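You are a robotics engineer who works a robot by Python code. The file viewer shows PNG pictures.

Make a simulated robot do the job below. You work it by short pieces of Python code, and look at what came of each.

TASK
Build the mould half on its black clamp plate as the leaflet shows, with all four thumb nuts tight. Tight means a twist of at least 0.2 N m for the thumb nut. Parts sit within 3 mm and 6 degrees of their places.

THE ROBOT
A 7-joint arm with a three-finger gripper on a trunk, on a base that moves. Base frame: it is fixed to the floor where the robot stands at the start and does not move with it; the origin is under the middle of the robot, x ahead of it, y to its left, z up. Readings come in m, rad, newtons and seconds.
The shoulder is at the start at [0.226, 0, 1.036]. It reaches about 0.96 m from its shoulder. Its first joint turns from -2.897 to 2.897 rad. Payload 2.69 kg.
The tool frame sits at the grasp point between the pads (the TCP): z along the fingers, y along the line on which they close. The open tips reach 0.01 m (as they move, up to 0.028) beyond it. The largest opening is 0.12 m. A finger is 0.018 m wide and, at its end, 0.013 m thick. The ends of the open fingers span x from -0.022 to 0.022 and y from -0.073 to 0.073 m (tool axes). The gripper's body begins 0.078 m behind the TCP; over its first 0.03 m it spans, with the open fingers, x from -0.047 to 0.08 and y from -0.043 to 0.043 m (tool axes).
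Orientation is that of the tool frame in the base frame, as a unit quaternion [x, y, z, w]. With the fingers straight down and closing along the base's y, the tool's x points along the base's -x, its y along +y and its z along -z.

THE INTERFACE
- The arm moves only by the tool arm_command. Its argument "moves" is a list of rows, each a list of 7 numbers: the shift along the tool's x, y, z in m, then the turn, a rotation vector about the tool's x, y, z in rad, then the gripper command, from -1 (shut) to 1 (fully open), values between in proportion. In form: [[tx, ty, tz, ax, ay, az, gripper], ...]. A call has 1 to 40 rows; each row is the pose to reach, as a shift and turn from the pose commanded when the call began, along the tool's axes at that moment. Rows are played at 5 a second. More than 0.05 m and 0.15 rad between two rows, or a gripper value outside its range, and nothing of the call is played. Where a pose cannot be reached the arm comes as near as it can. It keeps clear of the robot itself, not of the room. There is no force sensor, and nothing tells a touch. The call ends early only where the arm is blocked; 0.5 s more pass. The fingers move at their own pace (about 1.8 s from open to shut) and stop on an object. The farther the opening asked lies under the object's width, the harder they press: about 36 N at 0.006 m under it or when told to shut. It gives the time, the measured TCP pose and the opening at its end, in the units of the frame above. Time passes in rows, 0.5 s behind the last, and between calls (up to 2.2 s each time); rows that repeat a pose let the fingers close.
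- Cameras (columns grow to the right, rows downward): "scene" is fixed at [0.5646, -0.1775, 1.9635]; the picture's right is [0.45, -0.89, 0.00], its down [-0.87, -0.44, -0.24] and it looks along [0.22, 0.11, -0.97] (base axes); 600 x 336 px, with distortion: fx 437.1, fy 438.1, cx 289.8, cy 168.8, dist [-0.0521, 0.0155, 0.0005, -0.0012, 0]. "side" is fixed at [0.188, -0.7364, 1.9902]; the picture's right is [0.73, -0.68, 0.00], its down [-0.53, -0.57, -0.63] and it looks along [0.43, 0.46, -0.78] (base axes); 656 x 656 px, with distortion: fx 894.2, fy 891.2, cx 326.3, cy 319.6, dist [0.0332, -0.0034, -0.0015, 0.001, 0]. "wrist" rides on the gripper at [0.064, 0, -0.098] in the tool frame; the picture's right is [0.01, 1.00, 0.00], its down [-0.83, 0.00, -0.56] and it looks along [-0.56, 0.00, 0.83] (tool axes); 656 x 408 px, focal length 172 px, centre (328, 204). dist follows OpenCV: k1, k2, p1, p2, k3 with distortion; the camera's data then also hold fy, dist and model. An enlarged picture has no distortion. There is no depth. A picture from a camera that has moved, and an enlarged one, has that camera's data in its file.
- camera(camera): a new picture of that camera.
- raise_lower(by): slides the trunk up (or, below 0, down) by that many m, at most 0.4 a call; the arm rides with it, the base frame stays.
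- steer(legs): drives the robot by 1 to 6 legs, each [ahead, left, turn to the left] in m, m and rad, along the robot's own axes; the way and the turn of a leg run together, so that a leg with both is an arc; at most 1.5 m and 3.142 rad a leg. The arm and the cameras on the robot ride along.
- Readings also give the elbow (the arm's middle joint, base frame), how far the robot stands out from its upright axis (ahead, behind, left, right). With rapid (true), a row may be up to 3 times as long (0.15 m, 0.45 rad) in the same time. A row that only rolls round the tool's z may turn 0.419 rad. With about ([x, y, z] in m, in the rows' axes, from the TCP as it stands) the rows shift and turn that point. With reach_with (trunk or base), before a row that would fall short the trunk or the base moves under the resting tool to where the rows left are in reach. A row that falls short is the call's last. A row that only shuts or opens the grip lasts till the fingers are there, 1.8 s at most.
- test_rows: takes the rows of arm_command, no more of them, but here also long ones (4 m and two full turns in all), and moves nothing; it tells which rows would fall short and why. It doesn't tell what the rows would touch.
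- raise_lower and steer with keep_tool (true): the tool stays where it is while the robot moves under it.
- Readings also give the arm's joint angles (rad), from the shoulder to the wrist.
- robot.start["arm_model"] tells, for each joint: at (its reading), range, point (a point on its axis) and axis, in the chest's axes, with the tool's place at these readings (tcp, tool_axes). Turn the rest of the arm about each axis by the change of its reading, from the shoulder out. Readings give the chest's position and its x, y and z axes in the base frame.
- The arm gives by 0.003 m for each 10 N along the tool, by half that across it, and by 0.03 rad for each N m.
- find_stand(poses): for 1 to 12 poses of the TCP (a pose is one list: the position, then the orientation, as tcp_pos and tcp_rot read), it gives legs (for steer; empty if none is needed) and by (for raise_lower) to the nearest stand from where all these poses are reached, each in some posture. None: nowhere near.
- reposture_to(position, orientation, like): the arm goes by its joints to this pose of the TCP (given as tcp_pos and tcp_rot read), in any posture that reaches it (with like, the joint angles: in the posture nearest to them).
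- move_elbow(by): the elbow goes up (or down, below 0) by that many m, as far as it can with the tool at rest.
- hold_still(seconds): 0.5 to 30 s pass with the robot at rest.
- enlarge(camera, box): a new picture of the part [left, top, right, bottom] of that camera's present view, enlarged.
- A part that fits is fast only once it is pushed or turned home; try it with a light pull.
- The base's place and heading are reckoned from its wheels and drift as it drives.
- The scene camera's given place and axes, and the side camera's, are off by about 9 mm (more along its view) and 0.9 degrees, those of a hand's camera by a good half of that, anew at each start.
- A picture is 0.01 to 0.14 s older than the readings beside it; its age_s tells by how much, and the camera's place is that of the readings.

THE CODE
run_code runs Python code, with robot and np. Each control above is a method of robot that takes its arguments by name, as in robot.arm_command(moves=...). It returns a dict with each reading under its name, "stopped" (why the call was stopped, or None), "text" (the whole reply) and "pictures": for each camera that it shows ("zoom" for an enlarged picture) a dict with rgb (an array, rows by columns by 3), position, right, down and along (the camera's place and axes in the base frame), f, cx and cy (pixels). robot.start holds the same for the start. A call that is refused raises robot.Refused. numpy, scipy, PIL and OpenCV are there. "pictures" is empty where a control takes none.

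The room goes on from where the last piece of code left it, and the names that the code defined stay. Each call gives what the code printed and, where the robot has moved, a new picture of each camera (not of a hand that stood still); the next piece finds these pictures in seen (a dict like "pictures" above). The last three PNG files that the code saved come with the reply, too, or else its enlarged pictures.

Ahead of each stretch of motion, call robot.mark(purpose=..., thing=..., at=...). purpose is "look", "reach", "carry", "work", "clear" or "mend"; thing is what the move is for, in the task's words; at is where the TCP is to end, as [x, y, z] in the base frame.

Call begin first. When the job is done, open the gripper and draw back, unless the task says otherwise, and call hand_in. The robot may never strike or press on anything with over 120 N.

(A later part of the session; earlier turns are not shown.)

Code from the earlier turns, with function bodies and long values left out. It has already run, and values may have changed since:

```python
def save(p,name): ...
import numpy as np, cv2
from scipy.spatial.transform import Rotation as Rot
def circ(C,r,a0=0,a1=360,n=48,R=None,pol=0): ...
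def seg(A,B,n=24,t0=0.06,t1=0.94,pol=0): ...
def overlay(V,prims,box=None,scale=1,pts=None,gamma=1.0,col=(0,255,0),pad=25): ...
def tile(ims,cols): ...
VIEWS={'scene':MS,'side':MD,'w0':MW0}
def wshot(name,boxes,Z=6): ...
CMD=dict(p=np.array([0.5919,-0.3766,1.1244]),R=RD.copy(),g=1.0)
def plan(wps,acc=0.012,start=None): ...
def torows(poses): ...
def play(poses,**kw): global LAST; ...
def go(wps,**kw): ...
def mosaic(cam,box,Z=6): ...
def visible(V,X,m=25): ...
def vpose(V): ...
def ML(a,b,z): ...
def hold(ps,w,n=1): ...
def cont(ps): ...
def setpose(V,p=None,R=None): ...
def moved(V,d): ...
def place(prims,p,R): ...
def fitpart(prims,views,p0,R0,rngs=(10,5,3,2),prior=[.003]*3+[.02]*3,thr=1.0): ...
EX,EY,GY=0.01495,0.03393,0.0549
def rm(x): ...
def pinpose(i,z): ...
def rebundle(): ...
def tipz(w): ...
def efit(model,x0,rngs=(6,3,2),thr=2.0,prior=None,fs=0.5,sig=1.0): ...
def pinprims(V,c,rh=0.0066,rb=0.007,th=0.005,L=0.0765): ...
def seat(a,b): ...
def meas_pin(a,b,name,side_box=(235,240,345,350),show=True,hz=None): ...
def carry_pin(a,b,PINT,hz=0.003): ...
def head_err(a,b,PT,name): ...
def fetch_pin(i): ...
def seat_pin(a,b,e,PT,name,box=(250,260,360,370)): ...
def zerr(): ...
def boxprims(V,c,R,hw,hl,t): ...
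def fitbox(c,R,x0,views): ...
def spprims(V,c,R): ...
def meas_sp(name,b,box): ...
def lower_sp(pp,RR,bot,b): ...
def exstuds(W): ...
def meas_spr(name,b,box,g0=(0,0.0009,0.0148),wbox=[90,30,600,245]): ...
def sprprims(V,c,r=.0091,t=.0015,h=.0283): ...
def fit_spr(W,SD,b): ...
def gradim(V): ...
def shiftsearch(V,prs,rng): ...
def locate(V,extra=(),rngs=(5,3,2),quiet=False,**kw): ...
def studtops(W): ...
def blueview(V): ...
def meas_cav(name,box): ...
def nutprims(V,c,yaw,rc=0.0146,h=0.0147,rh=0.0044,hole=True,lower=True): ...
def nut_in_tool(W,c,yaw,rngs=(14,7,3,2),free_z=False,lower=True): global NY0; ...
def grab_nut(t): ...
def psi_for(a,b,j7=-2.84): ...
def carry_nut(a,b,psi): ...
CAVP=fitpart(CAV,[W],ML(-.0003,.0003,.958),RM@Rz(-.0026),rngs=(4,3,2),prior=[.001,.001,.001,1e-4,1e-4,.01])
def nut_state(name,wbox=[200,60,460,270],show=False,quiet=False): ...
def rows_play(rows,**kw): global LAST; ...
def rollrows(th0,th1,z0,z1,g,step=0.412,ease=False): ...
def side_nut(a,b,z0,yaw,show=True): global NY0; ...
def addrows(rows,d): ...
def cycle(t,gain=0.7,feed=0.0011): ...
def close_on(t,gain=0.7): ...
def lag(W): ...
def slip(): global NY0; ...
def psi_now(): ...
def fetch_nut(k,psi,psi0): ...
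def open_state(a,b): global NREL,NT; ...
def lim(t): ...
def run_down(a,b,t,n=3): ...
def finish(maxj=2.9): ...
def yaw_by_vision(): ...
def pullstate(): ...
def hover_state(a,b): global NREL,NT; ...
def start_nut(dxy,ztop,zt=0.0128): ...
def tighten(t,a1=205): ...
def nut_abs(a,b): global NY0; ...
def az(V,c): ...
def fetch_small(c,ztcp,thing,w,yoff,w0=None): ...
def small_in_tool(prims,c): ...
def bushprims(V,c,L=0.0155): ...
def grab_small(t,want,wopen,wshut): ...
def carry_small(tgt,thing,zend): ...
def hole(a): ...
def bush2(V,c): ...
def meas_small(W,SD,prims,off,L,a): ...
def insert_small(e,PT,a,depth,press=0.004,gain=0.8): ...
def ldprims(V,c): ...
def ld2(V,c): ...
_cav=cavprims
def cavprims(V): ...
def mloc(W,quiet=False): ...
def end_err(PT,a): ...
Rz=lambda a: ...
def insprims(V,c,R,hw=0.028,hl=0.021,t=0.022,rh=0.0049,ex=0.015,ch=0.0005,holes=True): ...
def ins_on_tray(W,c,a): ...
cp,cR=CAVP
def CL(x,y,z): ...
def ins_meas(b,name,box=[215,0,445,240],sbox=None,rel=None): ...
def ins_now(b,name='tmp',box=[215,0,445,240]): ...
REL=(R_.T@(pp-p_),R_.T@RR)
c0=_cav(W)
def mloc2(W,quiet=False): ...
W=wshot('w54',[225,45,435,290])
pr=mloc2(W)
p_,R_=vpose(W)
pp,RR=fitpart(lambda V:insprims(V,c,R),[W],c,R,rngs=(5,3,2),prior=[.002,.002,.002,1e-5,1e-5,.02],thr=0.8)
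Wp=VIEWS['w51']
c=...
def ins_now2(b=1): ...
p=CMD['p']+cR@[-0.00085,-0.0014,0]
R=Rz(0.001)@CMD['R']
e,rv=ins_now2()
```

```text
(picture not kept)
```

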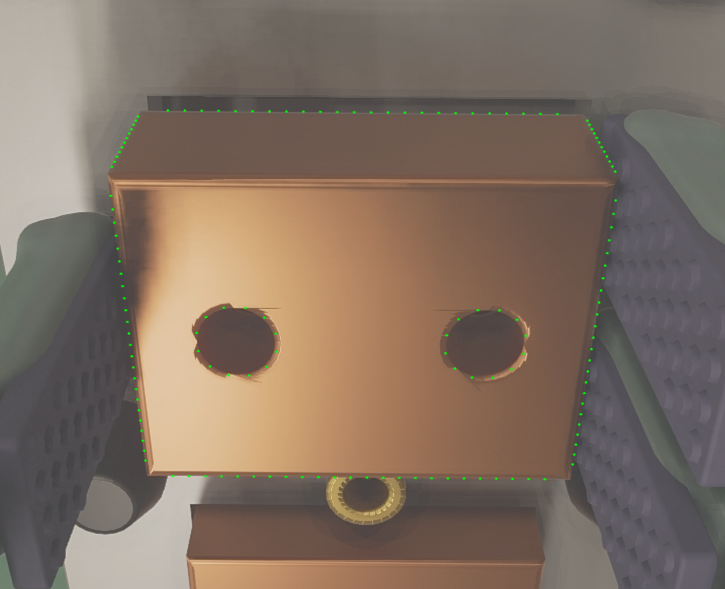

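```python
p=CMD['p']+cR@[0.0008,0.0001,0]
robot.mark(purpose='work',thing='copper insert',at=[p[0],p[1],0.9822])
go([dict(p=p+[0,0,-0.0008],v=0.001,blend=0),dict(p=p+[0,0,-0.005],v=0.002,blend=0),dict(p=p+[0,0,-e[2]-0.010-0.0035],v=0.003)])
e,rv=ins_now2()
```

```text
t=438.0 cmd=[ 0.7673 -0.0181  0.9789] err_mm=[-1.5 -0.3  1.7] rot_mrad=[0. 3. 2.] w=0.0561 q=[-1.05  1.83  1.2   2.08 -1.98 -1.75  0.51] chestz=1.0349 stop=None
locate2 [-0.4 -0.1  0.8 -0.1  0.3  1. ] vs cmd [-2.2 -0.1  3.8] [0.  2.9 3.7] rms 0.22 n 86 inl 0.50
part: d [ 0.23 -0.42 -0.62 -2.28  1.79 -1.62] rms 0.46 n 88 inl 0.61 sd [0.02 0.03 0.04 1.59 1.63 1.05]
underside - pocket top [ 0.07 -0.74 -9.9 ] rot [-2.5  4.6 -3.5] in tool [-2.78  0.62 12.35] z lag 3.77
at 438 s; pictures: scene, wrist, side, blank.png, a.png
```

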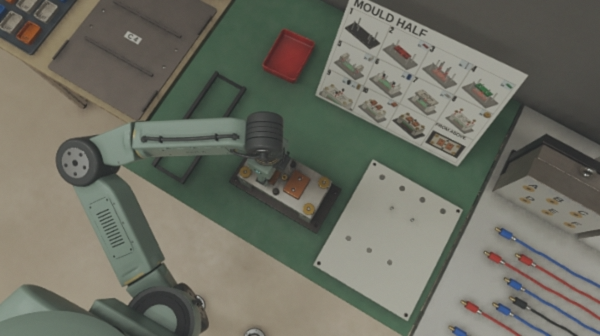

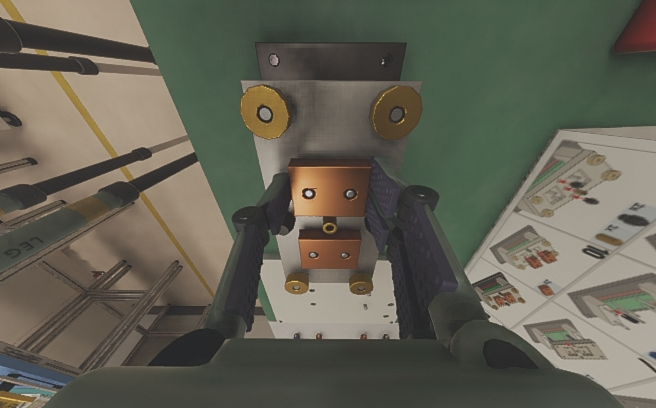

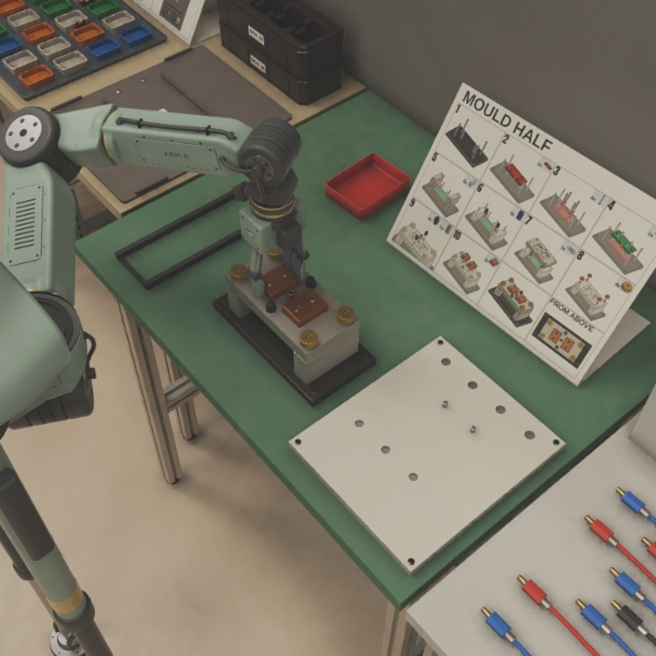

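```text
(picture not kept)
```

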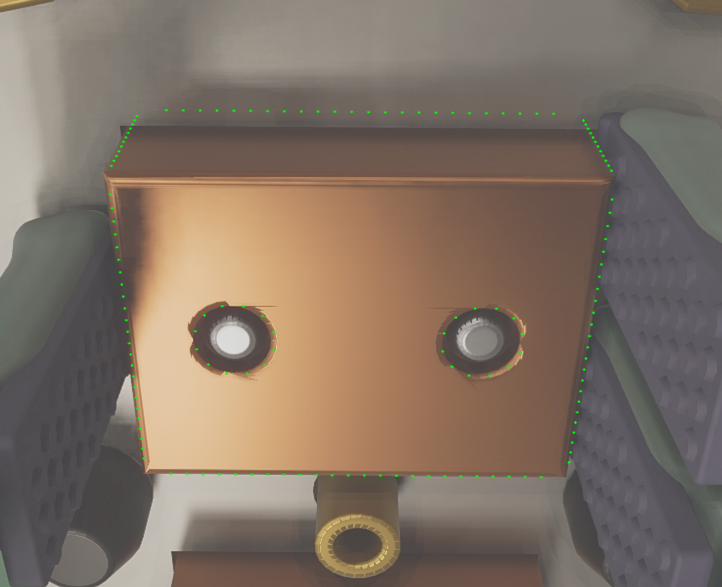

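```python
END=[0.66,0.04,1.12]
robot.mark(purpose='clear',thing='mould half',at=END)
p=CMD['p']+[0,0,0.003]
ps=plan([dict(p=p,v=0.003)]); ps=hold(ps,0.066,2)
ps+=plan([dict(p=[p[0],p[1],1.05],v=0.025,blend=0.025),dict(p=END,w=0.12,v=0.03)],start=cont(ps))
tr=robot.test_rows(moves=torows(ps)); print(tr['text'][:200])
assert 'every row is in reach' in tr['text']
play(ps)
SM=mosaic('side',[205,240,385,410]); SCM=mosaic('scene',[222,140,350,240])
save(tile([SM['rgb'],SCM['rgb']],2),'b.png')
```

```text
every row is in reach
t=441.4 cmd=[0.66 0.04 1.12] err_mm=[-2.7  0.1 -0.4] rot_mrad=[-0. -3.  2.] w=0.12 q=[-1.33  1.94  0.78  2.09 -2.35 -1.97  0.54] chestz=1.0371 stop=None
at 441 s; pictures: scene, wrist, side, blank.png
```

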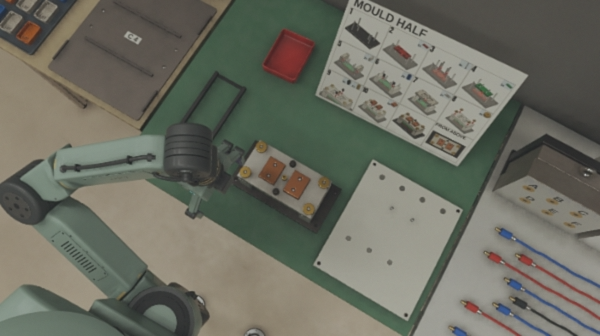

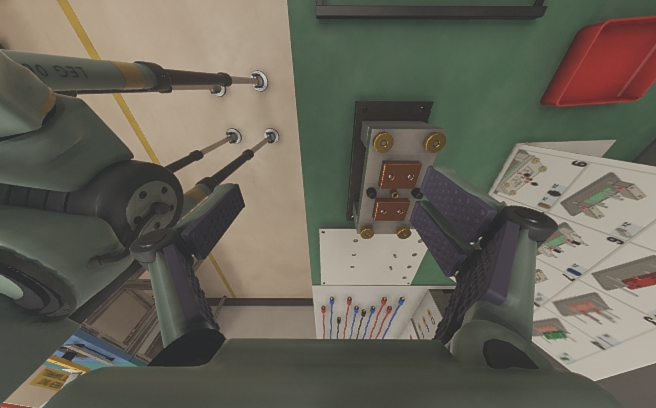

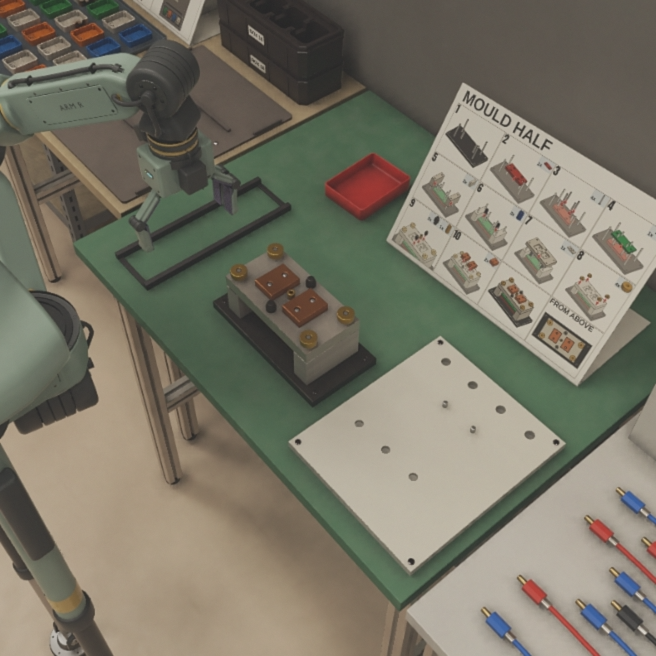

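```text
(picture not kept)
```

```python
WF=wshot('wf',[335,90,460,250])
for b in(1,-1):
    c=CL(0,b*EY,0.9702)
    def prs(V): return [q for q in insprims(V,c,cR) if q[0]=='c']+[seg(np.array([a[0]*.0277,a[1]*.0207,-.0003]),np.array([a2[0]*.0277,a2[1]*.0207,-.0003])) for a,a2 in(((1,1),(1,-1)),((1,-1),(-1,-1)),((-1,-1),(-1,1)),((-1,1),(1,1)))]
    pp,RR=fitpart(prs,[SM,SCM],c,cR,rngs=(6,3,2),prior=[.003,.003,.003,.01,.01,.02],thr=0.8)
    print('insert',b,(cR.T@(pp-c)*1000).round(2),np.degrees(Rot.from_matrix(cR.T@RR).as_rotvec()).round(2))
for a in(1,-1):
    c=np.r_[hole(a)[:2],0.9745]
    pp,RR=fitpart(lambda V:ldprims(V,c),[SM,SCM],c,np.eye(3),rngs=(6,3,2),prior=[.003,.003,.003,.01,.01,1e-5],thr=0.8)
    print('black pin',a,((pp-c)*1000).round(2))
c=np.r_[hole(0)[:2],0.9722]
x,I=efit(lambda x:[(V,circ(x[:3],x[3],n=24)) for V in(SM,SCM)],[*c,0.0035],rngs=(8,4,2),thr=0.8); print('bush top',x.round(4),((x[:2]-c[:2])*1000).round(2),I['inl'])
save(SM['rgb'],'a.png'); save(tile([SCM['rgb'],WF['rgb']],2),'b.png')
LF=mosaic('side',[480,265,600,380]); save(LF['rgb'],'c.png')
save(SM['rgb'],'a.png'); save(tile([SCM['rgb'],WF['rgb']],2),'b.png')
```

```text
part: d [ 0.11  0.09  0.57 -0.73  0.87  3.02] rms 0.37 n 223 inl 0.93 sd [0.04 0.04 0.07 1.47 1.34 1.22]
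insert 1 [0.11 0.09 0.57] [-0.04  0.05  0.17]
part: d [ 0.78  0.9   0.46 -1.55  0.76  0.28] rms 0.37 n 198 inl 0.82 sd [0.04 0.04 0.07 1.58 1.37 1.2 ]
insert -1 [0.73 0.94 0.46] [-0.09  0.04  0.02]
part: d [ 0.21  0.23  0.05 -0.17 -1.94  0.  ] rms 0.42 n 102 inl 0.82 sd [0.08 0.08 0.12 3.8  4.   0.  ]
black pin 1 [0.21 0.23 0.05]
part: d [ 0.35  0.23  0.05 -1.69 -4.26  0.  ] rms 0.45 n 109 inl 0.88 sd [0.06 0.07 0.12 3.62 3.77 0.  ]
black pin -1 [0.35 0.23 0.05]
bush top [ 0.762  -0.0547  0.9724  0.0046] [-1.45 -0.5 ] 0.625
at 441 s; pictures: c.png, a.png, b.png
```

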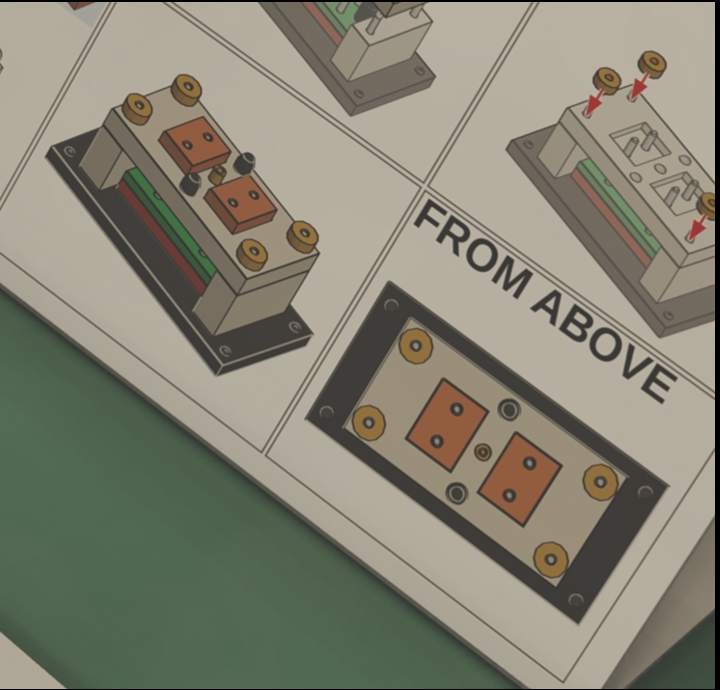

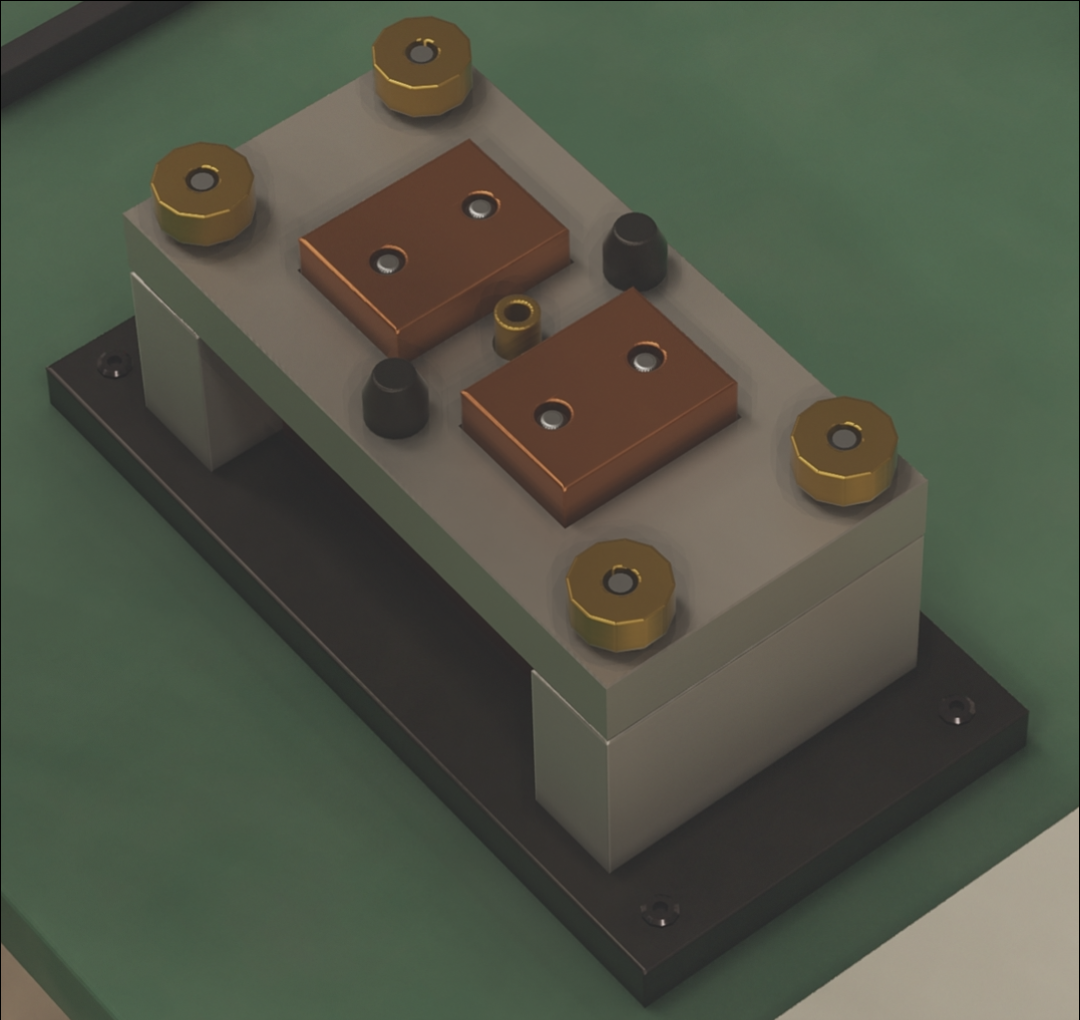

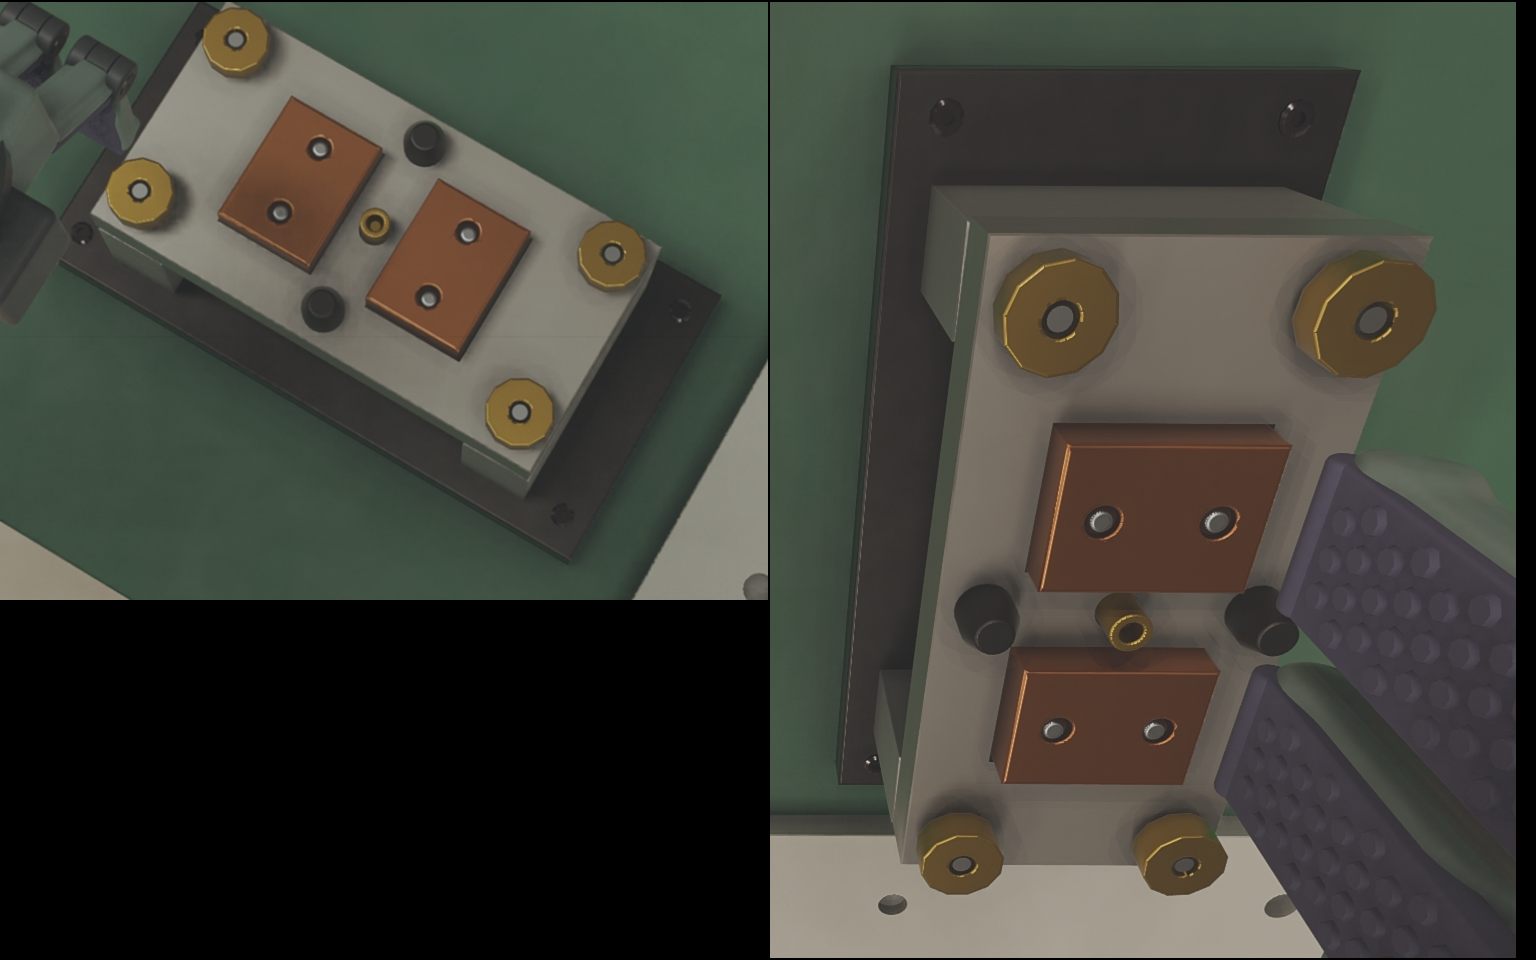

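```python
c=np.r_[hole(0)[:2],0.9722]
pp,RR=fitpart(lambda V:bushprims(V,c),[SM,SCM],c,np.eye(3),rngs=(5,3,2),prior=[.002,.002,.002,.05,.05,1e-5],thr=0.8)
print('bush',((pp-c)*1000).round(2),np.degrees(Rot.from_matrix(RR).as_rotvec()).round(1))
now=robot.camera(camera='side')['pictures']['side']['rgb']
save(tile([overlay(V,place(bushprims(V,c),pp,RR),scale=4,pad=30,gamma=.7) for V in(SM,SCM)],2),'a.png')
save(tile([robot.start['pictures']['side']['rgb'],now],2),'b.png')
```

```text
part: d [ 0.42 -0.17 -1.96 68.32 -5.36  0.  ] rms 0.49 n 88 inl 0.69 sd [0.06 0.07 0.11 6.91 9.07 0.  ]
bush [ 0.42 -0.17 -1.96] [ 3.9 -0.3  0. ]
at 441 s; pictures: a.png, b.png
```

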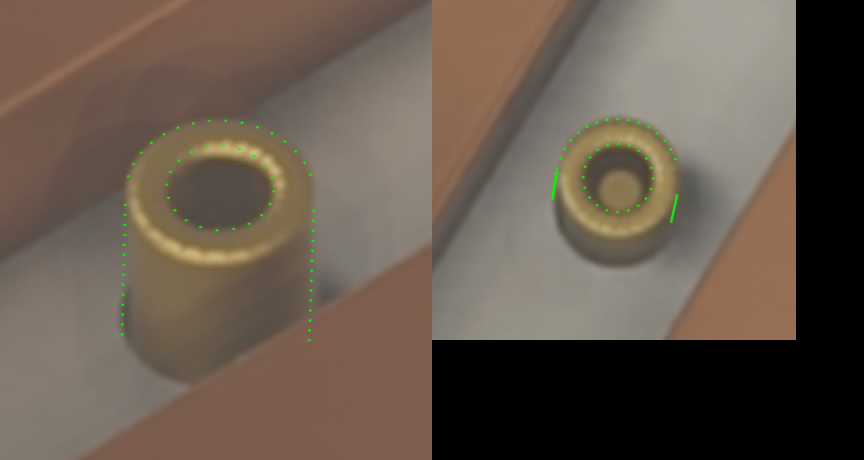

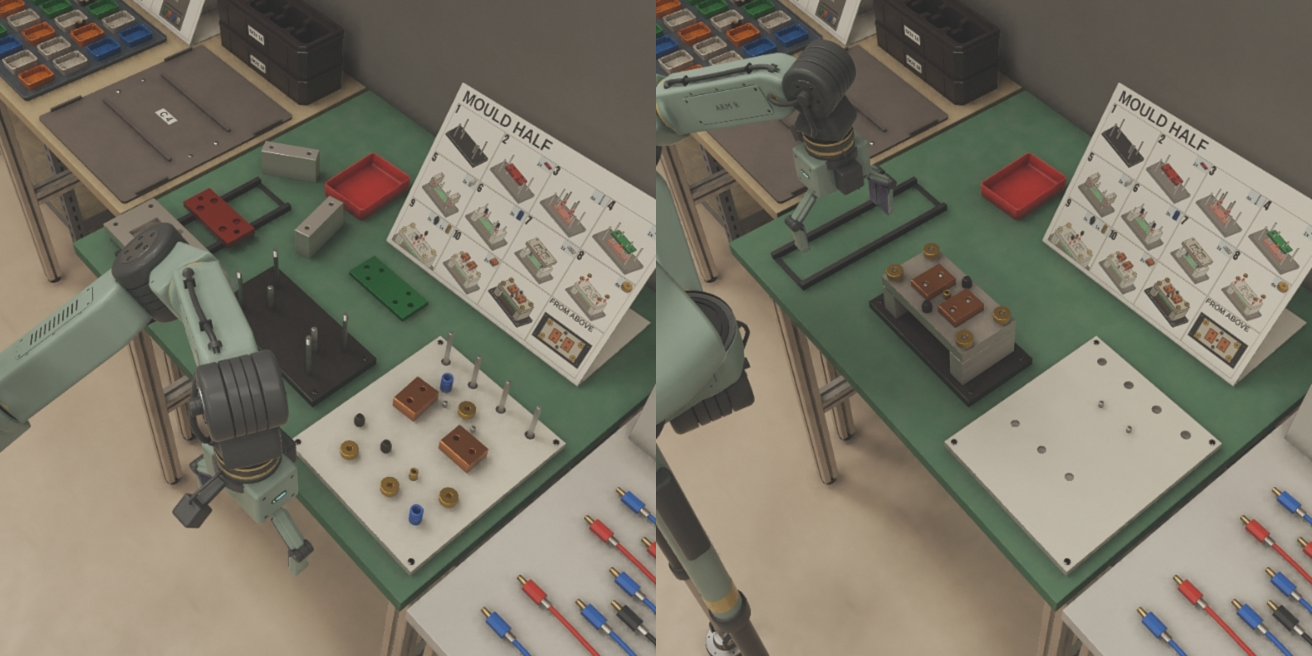

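Request:
hand_in()

```text
Handed in.
```

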